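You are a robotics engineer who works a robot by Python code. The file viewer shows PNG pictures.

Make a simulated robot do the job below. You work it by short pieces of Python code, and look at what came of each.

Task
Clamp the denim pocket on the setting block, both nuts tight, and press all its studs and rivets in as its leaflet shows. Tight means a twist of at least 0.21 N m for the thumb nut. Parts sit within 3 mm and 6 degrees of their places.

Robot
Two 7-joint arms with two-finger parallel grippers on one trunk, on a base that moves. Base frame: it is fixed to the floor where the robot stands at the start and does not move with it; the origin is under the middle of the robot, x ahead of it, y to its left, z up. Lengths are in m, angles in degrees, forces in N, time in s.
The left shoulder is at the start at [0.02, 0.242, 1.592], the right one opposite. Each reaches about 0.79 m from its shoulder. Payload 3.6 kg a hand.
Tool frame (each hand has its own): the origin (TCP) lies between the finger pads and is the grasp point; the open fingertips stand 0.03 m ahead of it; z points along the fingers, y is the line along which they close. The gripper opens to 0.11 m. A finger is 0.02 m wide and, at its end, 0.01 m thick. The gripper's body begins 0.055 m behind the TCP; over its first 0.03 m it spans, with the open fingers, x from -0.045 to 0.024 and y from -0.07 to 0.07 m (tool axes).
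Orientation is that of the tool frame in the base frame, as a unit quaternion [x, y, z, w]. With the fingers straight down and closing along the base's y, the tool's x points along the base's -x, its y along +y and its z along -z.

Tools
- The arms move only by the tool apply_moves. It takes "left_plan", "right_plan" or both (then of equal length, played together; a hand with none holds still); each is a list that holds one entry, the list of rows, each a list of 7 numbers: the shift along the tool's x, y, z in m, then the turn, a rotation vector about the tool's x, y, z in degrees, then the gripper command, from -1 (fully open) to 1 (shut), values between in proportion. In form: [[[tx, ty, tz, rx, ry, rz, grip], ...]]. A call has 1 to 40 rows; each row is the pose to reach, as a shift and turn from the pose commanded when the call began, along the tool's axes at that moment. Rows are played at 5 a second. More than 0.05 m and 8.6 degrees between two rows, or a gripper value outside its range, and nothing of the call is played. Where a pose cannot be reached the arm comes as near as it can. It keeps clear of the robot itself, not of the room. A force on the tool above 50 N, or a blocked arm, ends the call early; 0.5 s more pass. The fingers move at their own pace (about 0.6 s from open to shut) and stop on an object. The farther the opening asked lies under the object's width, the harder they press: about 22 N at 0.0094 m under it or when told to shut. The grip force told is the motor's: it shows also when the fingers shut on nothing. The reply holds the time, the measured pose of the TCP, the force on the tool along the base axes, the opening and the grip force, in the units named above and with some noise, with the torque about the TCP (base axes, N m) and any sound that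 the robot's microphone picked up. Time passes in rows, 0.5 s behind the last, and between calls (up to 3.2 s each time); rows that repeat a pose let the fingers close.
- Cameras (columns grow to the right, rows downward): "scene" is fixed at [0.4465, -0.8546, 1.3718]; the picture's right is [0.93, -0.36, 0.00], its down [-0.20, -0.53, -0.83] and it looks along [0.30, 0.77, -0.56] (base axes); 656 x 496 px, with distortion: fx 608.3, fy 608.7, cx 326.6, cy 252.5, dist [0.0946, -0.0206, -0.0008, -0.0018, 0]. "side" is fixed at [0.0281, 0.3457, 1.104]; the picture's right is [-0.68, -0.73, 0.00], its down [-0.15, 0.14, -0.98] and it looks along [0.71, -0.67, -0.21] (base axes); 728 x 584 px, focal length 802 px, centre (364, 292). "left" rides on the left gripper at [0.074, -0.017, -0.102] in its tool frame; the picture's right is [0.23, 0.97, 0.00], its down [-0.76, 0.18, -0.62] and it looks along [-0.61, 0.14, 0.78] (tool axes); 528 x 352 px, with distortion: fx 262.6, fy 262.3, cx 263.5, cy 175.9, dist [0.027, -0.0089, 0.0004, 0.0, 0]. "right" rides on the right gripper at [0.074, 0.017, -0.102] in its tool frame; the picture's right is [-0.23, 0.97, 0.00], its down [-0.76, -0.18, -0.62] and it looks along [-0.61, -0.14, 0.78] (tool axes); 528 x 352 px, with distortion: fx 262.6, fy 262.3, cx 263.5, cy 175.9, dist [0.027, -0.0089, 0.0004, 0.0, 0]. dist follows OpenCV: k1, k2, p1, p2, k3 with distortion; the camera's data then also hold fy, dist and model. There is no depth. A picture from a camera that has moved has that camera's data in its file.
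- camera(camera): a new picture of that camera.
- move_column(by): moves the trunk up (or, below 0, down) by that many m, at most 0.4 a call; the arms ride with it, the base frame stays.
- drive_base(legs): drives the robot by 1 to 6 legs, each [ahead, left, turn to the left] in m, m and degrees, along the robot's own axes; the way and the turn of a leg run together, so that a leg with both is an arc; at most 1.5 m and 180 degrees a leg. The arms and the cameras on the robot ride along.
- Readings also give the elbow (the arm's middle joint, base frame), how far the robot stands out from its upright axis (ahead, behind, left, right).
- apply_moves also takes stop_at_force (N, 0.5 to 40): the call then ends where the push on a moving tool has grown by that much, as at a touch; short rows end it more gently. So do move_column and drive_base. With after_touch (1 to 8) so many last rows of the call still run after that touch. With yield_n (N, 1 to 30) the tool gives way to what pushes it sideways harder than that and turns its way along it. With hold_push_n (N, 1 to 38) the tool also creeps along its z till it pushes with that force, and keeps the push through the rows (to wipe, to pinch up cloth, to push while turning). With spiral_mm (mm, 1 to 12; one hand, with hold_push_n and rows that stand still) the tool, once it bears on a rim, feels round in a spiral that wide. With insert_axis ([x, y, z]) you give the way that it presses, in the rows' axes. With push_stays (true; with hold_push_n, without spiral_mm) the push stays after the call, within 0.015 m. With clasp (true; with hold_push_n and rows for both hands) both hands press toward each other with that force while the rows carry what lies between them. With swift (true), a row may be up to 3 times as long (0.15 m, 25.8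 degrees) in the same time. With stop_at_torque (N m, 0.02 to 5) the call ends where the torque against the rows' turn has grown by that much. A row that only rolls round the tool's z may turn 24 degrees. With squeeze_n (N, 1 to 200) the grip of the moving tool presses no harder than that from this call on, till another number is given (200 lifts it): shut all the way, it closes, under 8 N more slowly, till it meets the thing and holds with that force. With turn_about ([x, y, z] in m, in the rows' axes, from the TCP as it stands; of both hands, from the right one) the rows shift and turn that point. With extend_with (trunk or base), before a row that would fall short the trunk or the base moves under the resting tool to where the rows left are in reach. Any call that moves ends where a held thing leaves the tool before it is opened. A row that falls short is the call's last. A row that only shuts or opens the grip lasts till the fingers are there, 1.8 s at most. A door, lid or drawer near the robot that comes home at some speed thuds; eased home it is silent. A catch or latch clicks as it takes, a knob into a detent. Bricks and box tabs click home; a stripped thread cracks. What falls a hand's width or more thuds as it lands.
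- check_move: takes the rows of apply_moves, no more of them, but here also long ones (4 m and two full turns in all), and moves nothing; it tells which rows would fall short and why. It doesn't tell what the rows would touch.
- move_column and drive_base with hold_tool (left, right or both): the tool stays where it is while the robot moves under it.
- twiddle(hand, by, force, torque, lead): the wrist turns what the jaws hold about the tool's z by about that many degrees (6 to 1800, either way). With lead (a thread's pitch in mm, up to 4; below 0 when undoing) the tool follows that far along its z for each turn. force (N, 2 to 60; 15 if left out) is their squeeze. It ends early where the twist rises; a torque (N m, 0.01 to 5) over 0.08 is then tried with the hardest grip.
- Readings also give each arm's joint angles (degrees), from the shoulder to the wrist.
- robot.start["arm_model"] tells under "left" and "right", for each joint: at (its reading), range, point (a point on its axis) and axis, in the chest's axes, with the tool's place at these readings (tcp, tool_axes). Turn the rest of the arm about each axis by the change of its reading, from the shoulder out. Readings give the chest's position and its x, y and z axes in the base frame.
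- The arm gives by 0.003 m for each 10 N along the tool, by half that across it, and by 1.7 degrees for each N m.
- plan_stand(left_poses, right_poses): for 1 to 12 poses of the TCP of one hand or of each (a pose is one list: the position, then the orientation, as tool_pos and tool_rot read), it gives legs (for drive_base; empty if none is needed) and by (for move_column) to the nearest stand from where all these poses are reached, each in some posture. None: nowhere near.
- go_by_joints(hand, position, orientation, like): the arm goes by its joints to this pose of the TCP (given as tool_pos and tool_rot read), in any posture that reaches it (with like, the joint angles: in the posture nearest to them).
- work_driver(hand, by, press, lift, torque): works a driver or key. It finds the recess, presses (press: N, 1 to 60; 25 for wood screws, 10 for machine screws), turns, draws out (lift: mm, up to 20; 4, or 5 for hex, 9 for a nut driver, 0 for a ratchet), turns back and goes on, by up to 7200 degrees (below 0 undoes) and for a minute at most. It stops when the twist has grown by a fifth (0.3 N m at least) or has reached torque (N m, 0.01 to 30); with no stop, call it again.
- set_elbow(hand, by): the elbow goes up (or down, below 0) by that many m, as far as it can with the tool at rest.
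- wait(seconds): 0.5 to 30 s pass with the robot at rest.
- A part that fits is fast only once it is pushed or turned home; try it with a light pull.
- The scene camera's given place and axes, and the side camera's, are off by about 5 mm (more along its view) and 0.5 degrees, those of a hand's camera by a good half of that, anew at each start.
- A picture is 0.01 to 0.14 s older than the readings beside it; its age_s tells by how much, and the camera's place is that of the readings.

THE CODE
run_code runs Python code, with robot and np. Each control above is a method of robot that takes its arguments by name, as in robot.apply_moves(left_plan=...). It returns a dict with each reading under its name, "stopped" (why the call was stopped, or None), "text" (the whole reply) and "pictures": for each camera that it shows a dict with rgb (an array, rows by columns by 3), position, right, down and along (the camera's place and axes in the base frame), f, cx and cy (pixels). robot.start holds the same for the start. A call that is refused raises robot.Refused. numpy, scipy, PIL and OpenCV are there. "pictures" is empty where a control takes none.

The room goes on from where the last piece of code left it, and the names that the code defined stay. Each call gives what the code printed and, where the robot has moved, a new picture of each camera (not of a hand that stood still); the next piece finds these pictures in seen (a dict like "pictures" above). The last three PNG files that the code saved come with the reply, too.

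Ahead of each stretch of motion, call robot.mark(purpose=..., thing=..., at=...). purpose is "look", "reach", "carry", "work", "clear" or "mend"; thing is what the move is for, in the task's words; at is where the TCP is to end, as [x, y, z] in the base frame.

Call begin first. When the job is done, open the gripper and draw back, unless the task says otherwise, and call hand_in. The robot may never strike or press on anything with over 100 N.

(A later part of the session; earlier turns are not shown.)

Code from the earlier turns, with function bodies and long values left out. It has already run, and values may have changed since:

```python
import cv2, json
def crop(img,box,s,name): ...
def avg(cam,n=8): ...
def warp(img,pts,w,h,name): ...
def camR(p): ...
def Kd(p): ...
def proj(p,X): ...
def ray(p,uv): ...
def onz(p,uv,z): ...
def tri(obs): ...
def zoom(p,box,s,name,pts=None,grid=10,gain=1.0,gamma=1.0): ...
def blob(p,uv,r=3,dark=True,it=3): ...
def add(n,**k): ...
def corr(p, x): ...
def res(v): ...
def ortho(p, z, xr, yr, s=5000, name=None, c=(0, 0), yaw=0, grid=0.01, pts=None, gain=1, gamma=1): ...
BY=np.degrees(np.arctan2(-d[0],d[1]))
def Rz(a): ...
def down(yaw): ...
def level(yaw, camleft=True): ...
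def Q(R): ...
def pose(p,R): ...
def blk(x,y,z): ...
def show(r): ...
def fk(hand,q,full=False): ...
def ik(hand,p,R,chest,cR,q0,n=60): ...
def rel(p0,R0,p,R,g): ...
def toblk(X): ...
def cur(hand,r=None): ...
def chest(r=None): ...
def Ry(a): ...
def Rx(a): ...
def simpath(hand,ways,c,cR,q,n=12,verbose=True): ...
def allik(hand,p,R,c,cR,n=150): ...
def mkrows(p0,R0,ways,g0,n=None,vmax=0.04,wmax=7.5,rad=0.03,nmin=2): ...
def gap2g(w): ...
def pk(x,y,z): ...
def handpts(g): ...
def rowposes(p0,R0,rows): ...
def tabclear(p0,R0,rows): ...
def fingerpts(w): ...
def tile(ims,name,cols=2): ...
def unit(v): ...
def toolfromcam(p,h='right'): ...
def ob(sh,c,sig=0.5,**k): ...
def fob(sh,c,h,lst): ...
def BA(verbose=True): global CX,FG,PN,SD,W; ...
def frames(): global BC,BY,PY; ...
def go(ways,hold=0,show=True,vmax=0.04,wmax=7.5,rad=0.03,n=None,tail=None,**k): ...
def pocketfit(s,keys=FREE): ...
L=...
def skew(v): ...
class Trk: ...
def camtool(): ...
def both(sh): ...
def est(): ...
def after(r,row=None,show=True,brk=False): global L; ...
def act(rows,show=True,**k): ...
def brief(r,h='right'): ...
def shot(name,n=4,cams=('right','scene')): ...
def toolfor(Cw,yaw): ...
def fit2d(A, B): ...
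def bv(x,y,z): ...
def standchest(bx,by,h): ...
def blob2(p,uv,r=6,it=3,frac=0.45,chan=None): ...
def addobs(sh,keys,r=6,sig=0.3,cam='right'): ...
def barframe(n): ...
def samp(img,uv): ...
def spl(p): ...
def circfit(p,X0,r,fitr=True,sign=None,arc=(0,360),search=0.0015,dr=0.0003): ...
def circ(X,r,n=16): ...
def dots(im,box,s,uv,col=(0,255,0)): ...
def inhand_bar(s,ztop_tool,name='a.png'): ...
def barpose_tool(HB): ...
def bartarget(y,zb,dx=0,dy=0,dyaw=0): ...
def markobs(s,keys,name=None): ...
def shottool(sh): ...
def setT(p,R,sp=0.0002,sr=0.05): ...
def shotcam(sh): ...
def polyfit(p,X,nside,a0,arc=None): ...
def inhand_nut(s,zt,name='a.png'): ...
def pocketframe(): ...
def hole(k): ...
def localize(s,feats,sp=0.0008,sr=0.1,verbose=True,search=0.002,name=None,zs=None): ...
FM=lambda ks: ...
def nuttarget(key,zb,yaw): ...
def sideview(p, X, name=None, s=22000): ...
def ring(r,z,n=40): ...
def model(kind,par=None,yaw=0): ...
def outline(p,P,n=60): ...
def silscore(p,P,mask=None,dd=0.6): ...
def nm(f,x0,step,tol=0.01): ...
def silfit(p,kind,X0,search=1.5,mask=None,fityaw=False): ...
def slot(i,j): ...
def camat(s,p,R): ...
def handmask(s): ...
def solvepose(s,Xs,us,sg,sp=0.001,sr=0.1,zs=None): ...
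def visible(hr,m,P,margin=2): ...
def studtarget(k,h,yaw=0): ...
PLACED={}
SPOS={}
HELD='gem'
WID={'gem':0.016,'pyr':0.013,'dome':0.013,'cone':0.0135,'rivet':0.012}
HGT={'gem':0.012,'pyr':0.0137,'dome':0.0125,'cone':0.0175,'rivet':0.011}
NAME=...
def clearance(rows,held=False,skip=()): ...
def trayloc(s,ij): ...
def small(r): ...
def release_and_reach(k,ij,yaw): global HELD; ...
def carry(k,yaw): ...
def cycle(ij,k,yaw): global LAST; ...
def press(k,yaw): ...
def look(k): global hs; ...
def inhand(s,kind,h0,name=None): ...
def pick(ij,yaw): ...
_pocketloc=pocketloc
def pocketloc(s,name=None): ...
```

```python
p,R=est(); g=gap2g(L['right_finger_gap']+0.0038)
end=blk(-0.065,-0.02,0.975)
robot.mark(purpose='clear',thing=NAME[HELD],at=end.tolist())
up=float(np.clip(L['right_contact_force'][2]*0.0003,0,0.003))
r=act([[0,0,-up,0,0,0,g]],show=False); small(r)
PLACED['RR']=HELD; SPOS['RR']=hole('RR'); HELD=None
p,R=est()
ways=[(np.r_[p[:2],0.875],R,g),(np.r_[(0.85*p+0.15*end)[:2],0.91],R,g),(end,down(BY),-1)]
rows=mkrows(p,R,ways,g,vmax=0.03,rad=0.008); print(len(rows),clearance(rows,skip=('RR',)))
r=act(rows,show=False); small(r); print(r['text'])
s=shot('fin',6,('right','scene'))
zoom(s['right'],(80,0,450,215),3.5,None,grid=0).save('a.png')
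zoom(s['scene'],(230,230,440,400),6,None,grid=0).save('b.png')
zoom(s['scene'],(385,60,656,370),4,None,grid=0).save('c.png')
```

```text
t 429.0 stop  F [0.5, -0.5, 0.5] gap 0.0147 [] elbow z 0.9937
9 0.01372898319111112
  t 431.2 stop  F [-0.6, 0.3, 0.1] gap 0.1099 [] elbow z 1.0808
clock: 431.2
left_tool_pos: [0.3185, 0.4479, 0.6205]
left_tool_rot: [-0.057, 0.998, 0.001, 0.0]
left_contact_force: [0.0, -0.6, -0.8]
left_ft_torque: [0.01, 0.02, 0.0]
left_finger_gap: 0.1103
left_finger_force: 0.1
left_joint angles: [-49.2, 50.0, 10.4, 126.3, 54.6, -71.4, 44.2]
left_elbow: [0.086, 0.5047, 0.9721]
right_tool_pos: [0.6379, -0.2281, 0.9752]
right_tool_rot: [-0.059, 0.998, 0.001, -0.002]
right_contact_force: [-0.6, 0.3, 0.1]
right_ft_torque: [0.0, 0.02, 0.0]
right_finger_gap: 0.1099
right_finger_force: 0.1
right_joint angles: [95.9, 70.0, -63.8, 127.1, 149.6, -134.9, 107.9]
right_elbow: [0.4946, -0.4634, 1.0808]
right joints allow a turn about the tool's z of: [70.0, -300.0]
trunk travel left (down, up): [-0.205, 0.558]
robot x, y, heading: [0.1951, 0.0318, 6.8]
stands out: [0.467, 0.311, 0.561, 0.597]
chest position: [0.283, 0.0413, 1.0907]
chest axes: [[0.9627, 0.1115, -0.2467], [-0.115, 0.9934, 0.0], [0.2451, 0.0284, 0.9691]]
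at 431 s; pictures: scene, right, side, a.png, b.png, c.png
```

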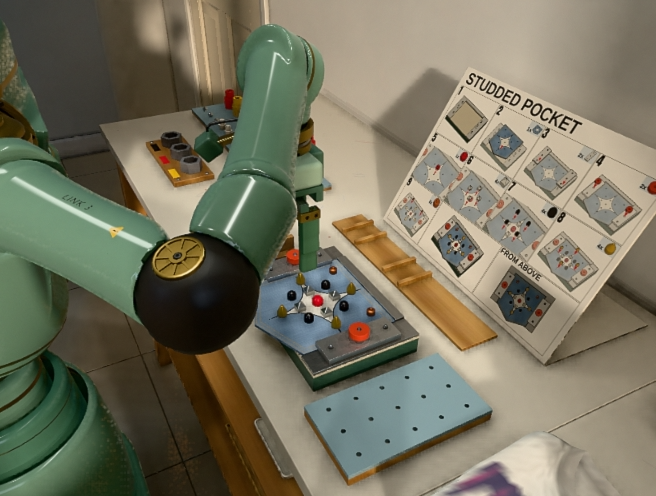

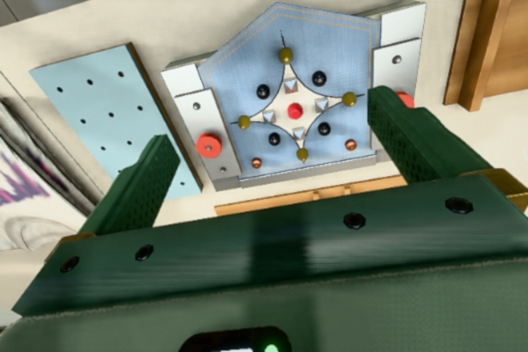

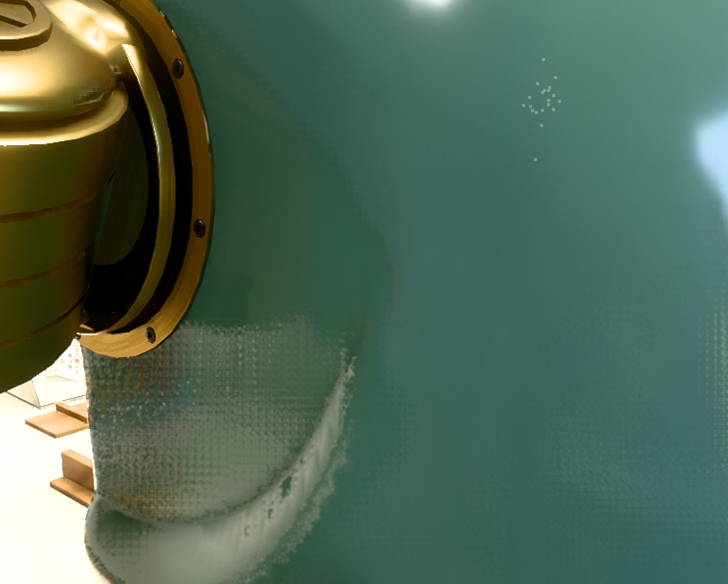

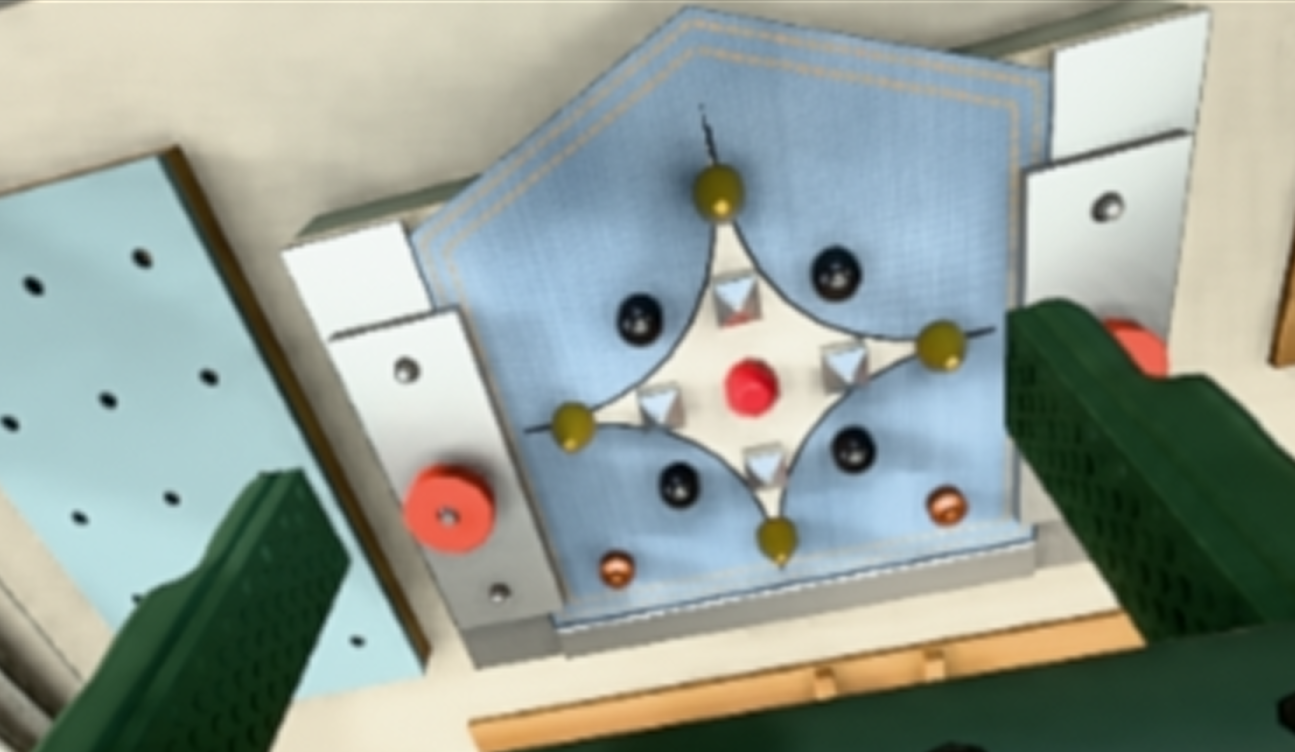

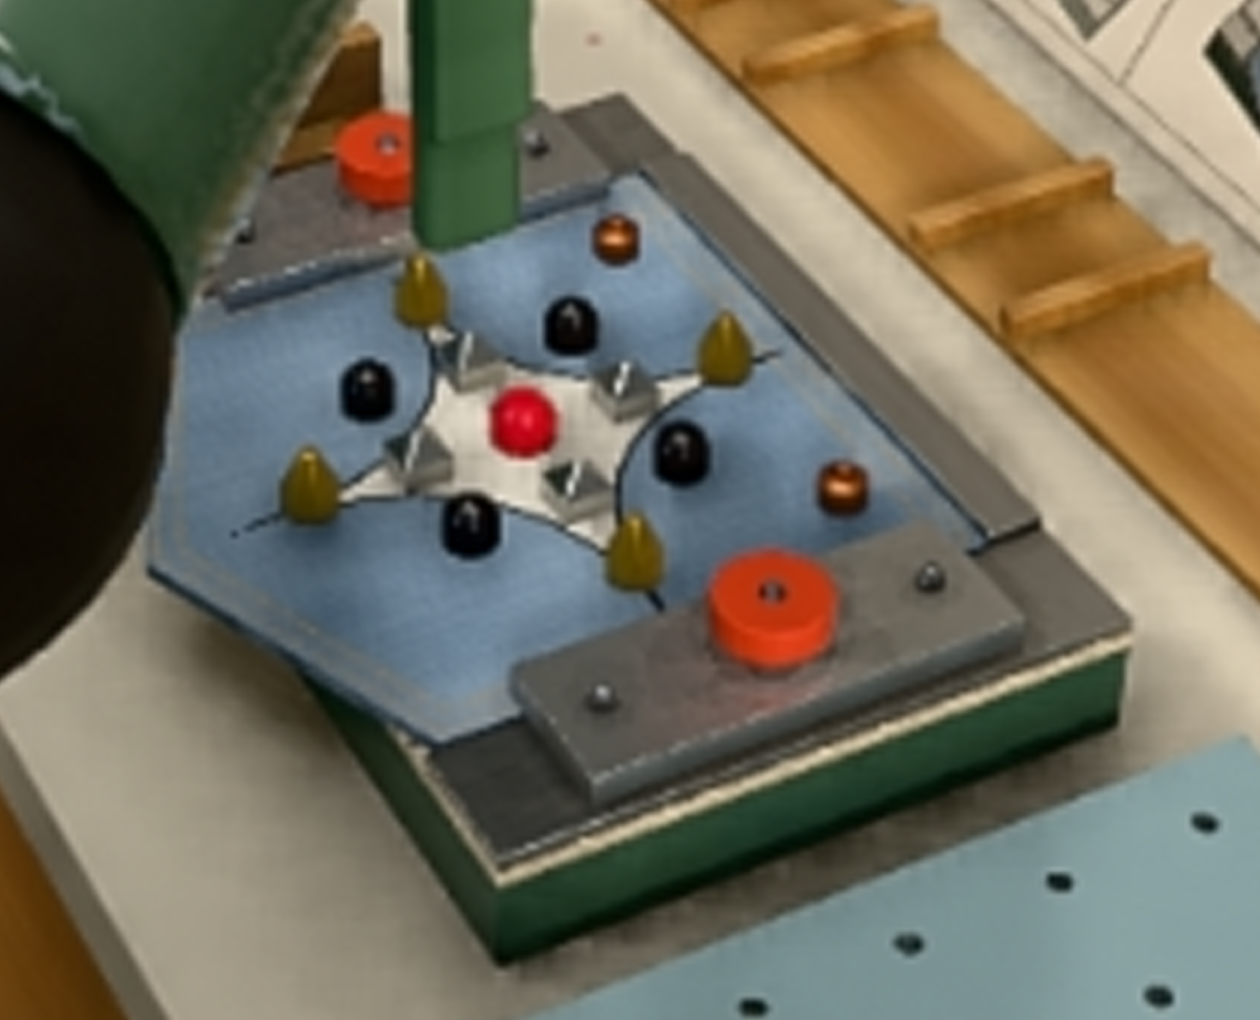

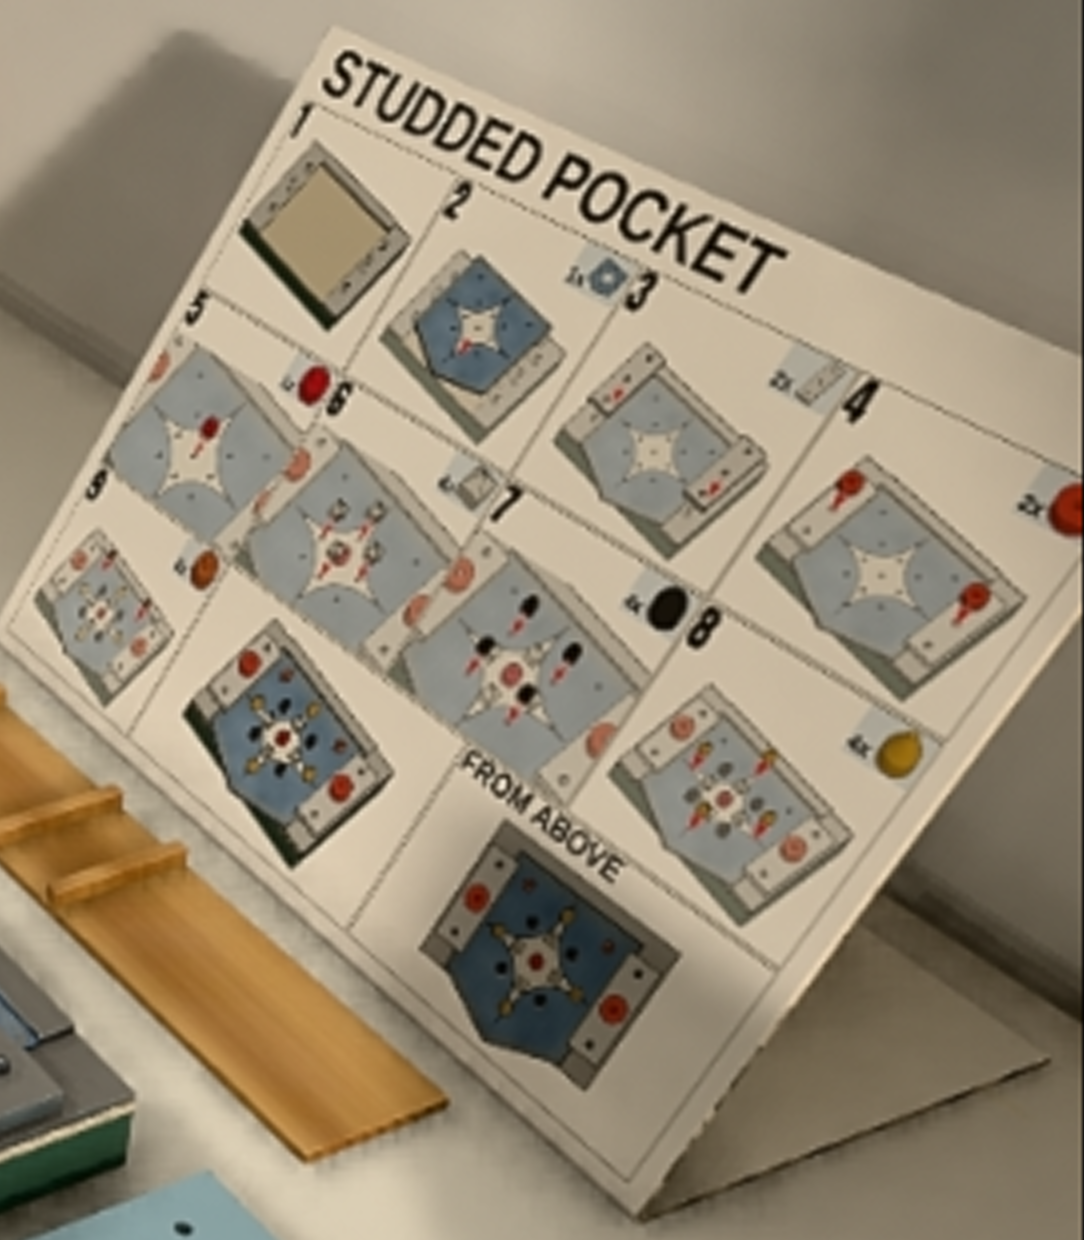

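```python
p2,R2,c2=pocketloc(s)
hr=camat(s,p2,R2)
try:
    for k,kind in PLACED.items():
        X,yw,q=silfit(hr,kind,SPOS[k],search=1.5); print(k,kind,(Rz(-BY)@(X-hole(k))*1000).round(1),yw,round(float(q),1))
except Exception as e: print('err',e)
from PIL import Image
# rectified top view at the pyramids' shoulder height
N=1100; sc=0.00016
ii,jj=np.mgrid[0:N,0:N]; c0=toblk(hole('C'))
bx=c0[0]+(N/2-ii)*sc; by=c0[1]+(N/2-jj)*sc
P=(Rz(BY)@np.c_[bx.ravel(),by.ravel(),np.zeros(N*N)].T).T+blk(0,0,0.8185)
uv=proj(hr,P).astype(np.float32).reshape(N,N,2)
im=cv2.remap(np.asarray(s['right']['rgb']).astype(np.uint8),uv[...,0],uv[...,1],cv2.INTER_CUBIC)
for k in PLACED:
    b=toblk(hole(k)); u=int(N/2-(b[1]-c0[1])/sc); v=int(N/2-(b[0]-c0[0])/sc); w=int(0.0075/sc)
    if PLACED[k]=='pyr': cv2.rectangle(im,(u-w,v-w),(u+w,v+w),(0,255,0),1)
    else: cv2.circle(im,(u,v),w,(0,255,0),1)
Image.fromarray(im).save('a.png')
Image.fromarray(np.hstack([robot.start['pictures']['scene']['rgb'],np.asarray(s['scene']['rgb']).astype(np.uint8)])).save('b.png')
```

```text
['C', 'PU', 'PD', 'PL', 'PR', 'UL', 'UR', 'DL', 'DR', 'RL', 'RR', 'KU', 'KD', 'KL', 'KR']  loc blk [-65.63 -19.86 974.86] shift [-0.41  0.48 -0.26] [0.01 0.03 0.01] res [0.1 0.3 0.1 0.2 0.1 0.1 0.1 0.1 0.  0.1 0.2 0.1 0.1 0.  0.1]
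C gem [0.1 0.1 0. ] 0 10.9
PU pyr [-0.2 -0.3  0. ] 0 7.0
PD pyr [-0. -0.  0.] 0 9.0
PL pyr [-0.2  0.   0. ] 0 7.4
PR pyr [0.1 0.1 0. ] 0 7.2
DL dome [-0.1  0.1  0. ] 0 11.6
DR dome [ 0. -0.  0.] 0 11.7
UL dome [0.1 0.1 0. ] 0 11.4
UR dome [ 0.1 -0.1  0. ] 0 11.1
KL cone [0. 0. 0.] 0 8.6
KR cone [-0.1 -0.   0. ] 0 8.4
KD cone [-0.  0.  0.] 0 7.2
KU cone [0.2 0.1 0. ] 0 9.6
RL rivet [0.1 0.1 0. ] 0 11.2
RR rivet [ 0.3 -0.2  0. ] 0 9.7
at 431 s; pictures: a.png, b.png
```

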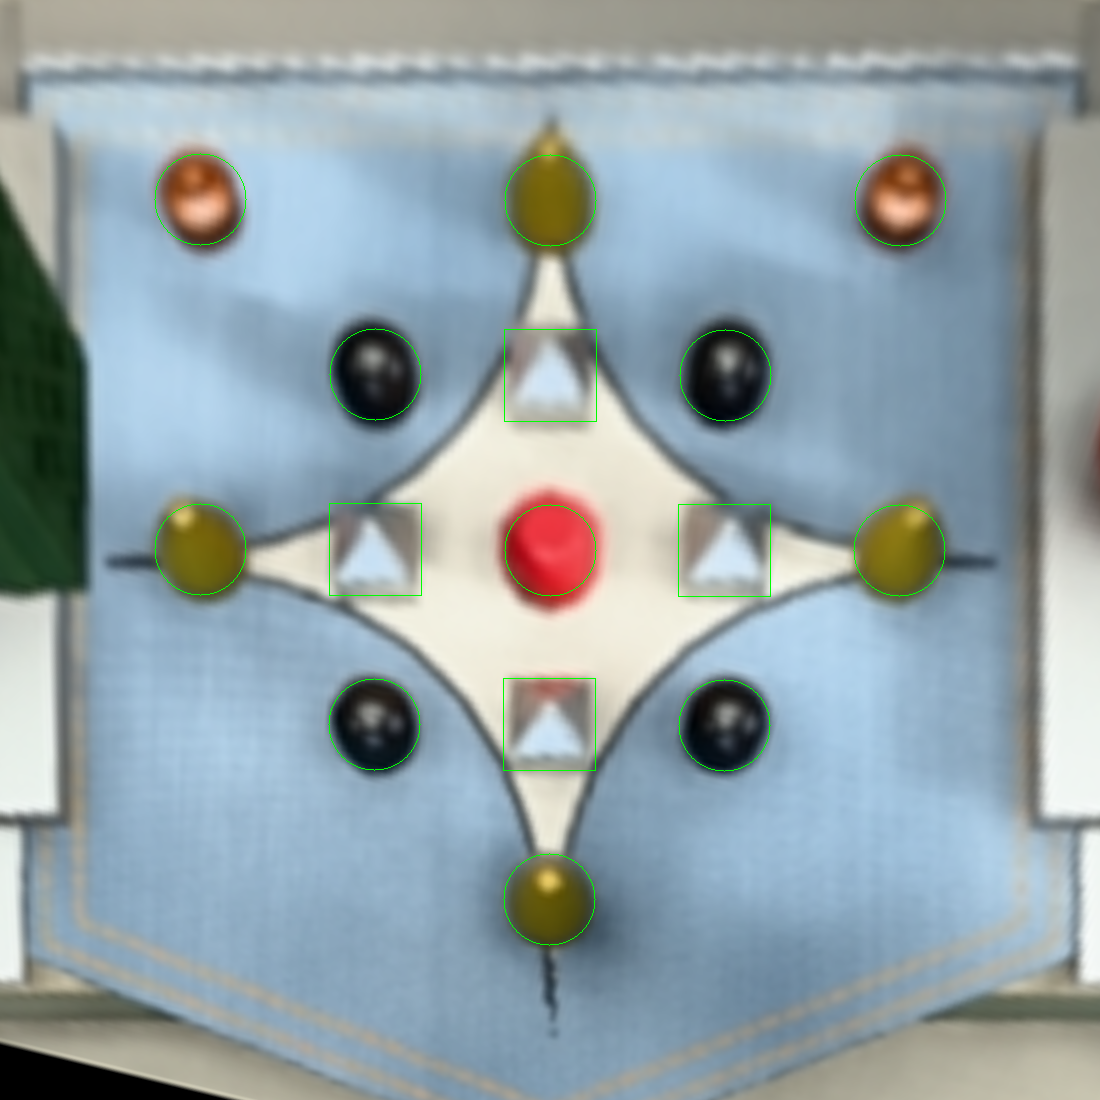

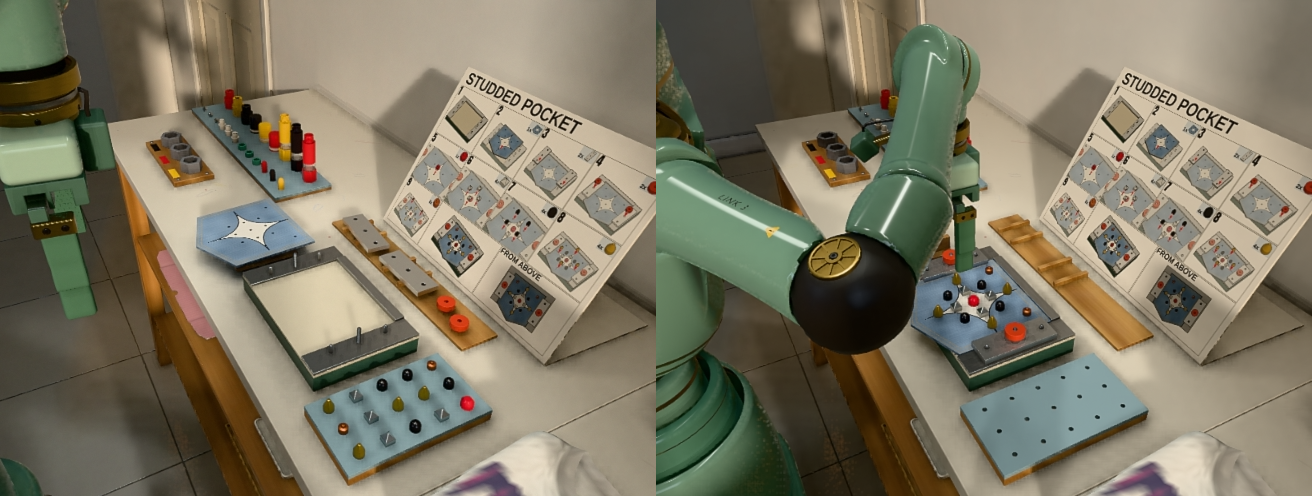

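Request:
hand_in()

```text
Handed in.
```

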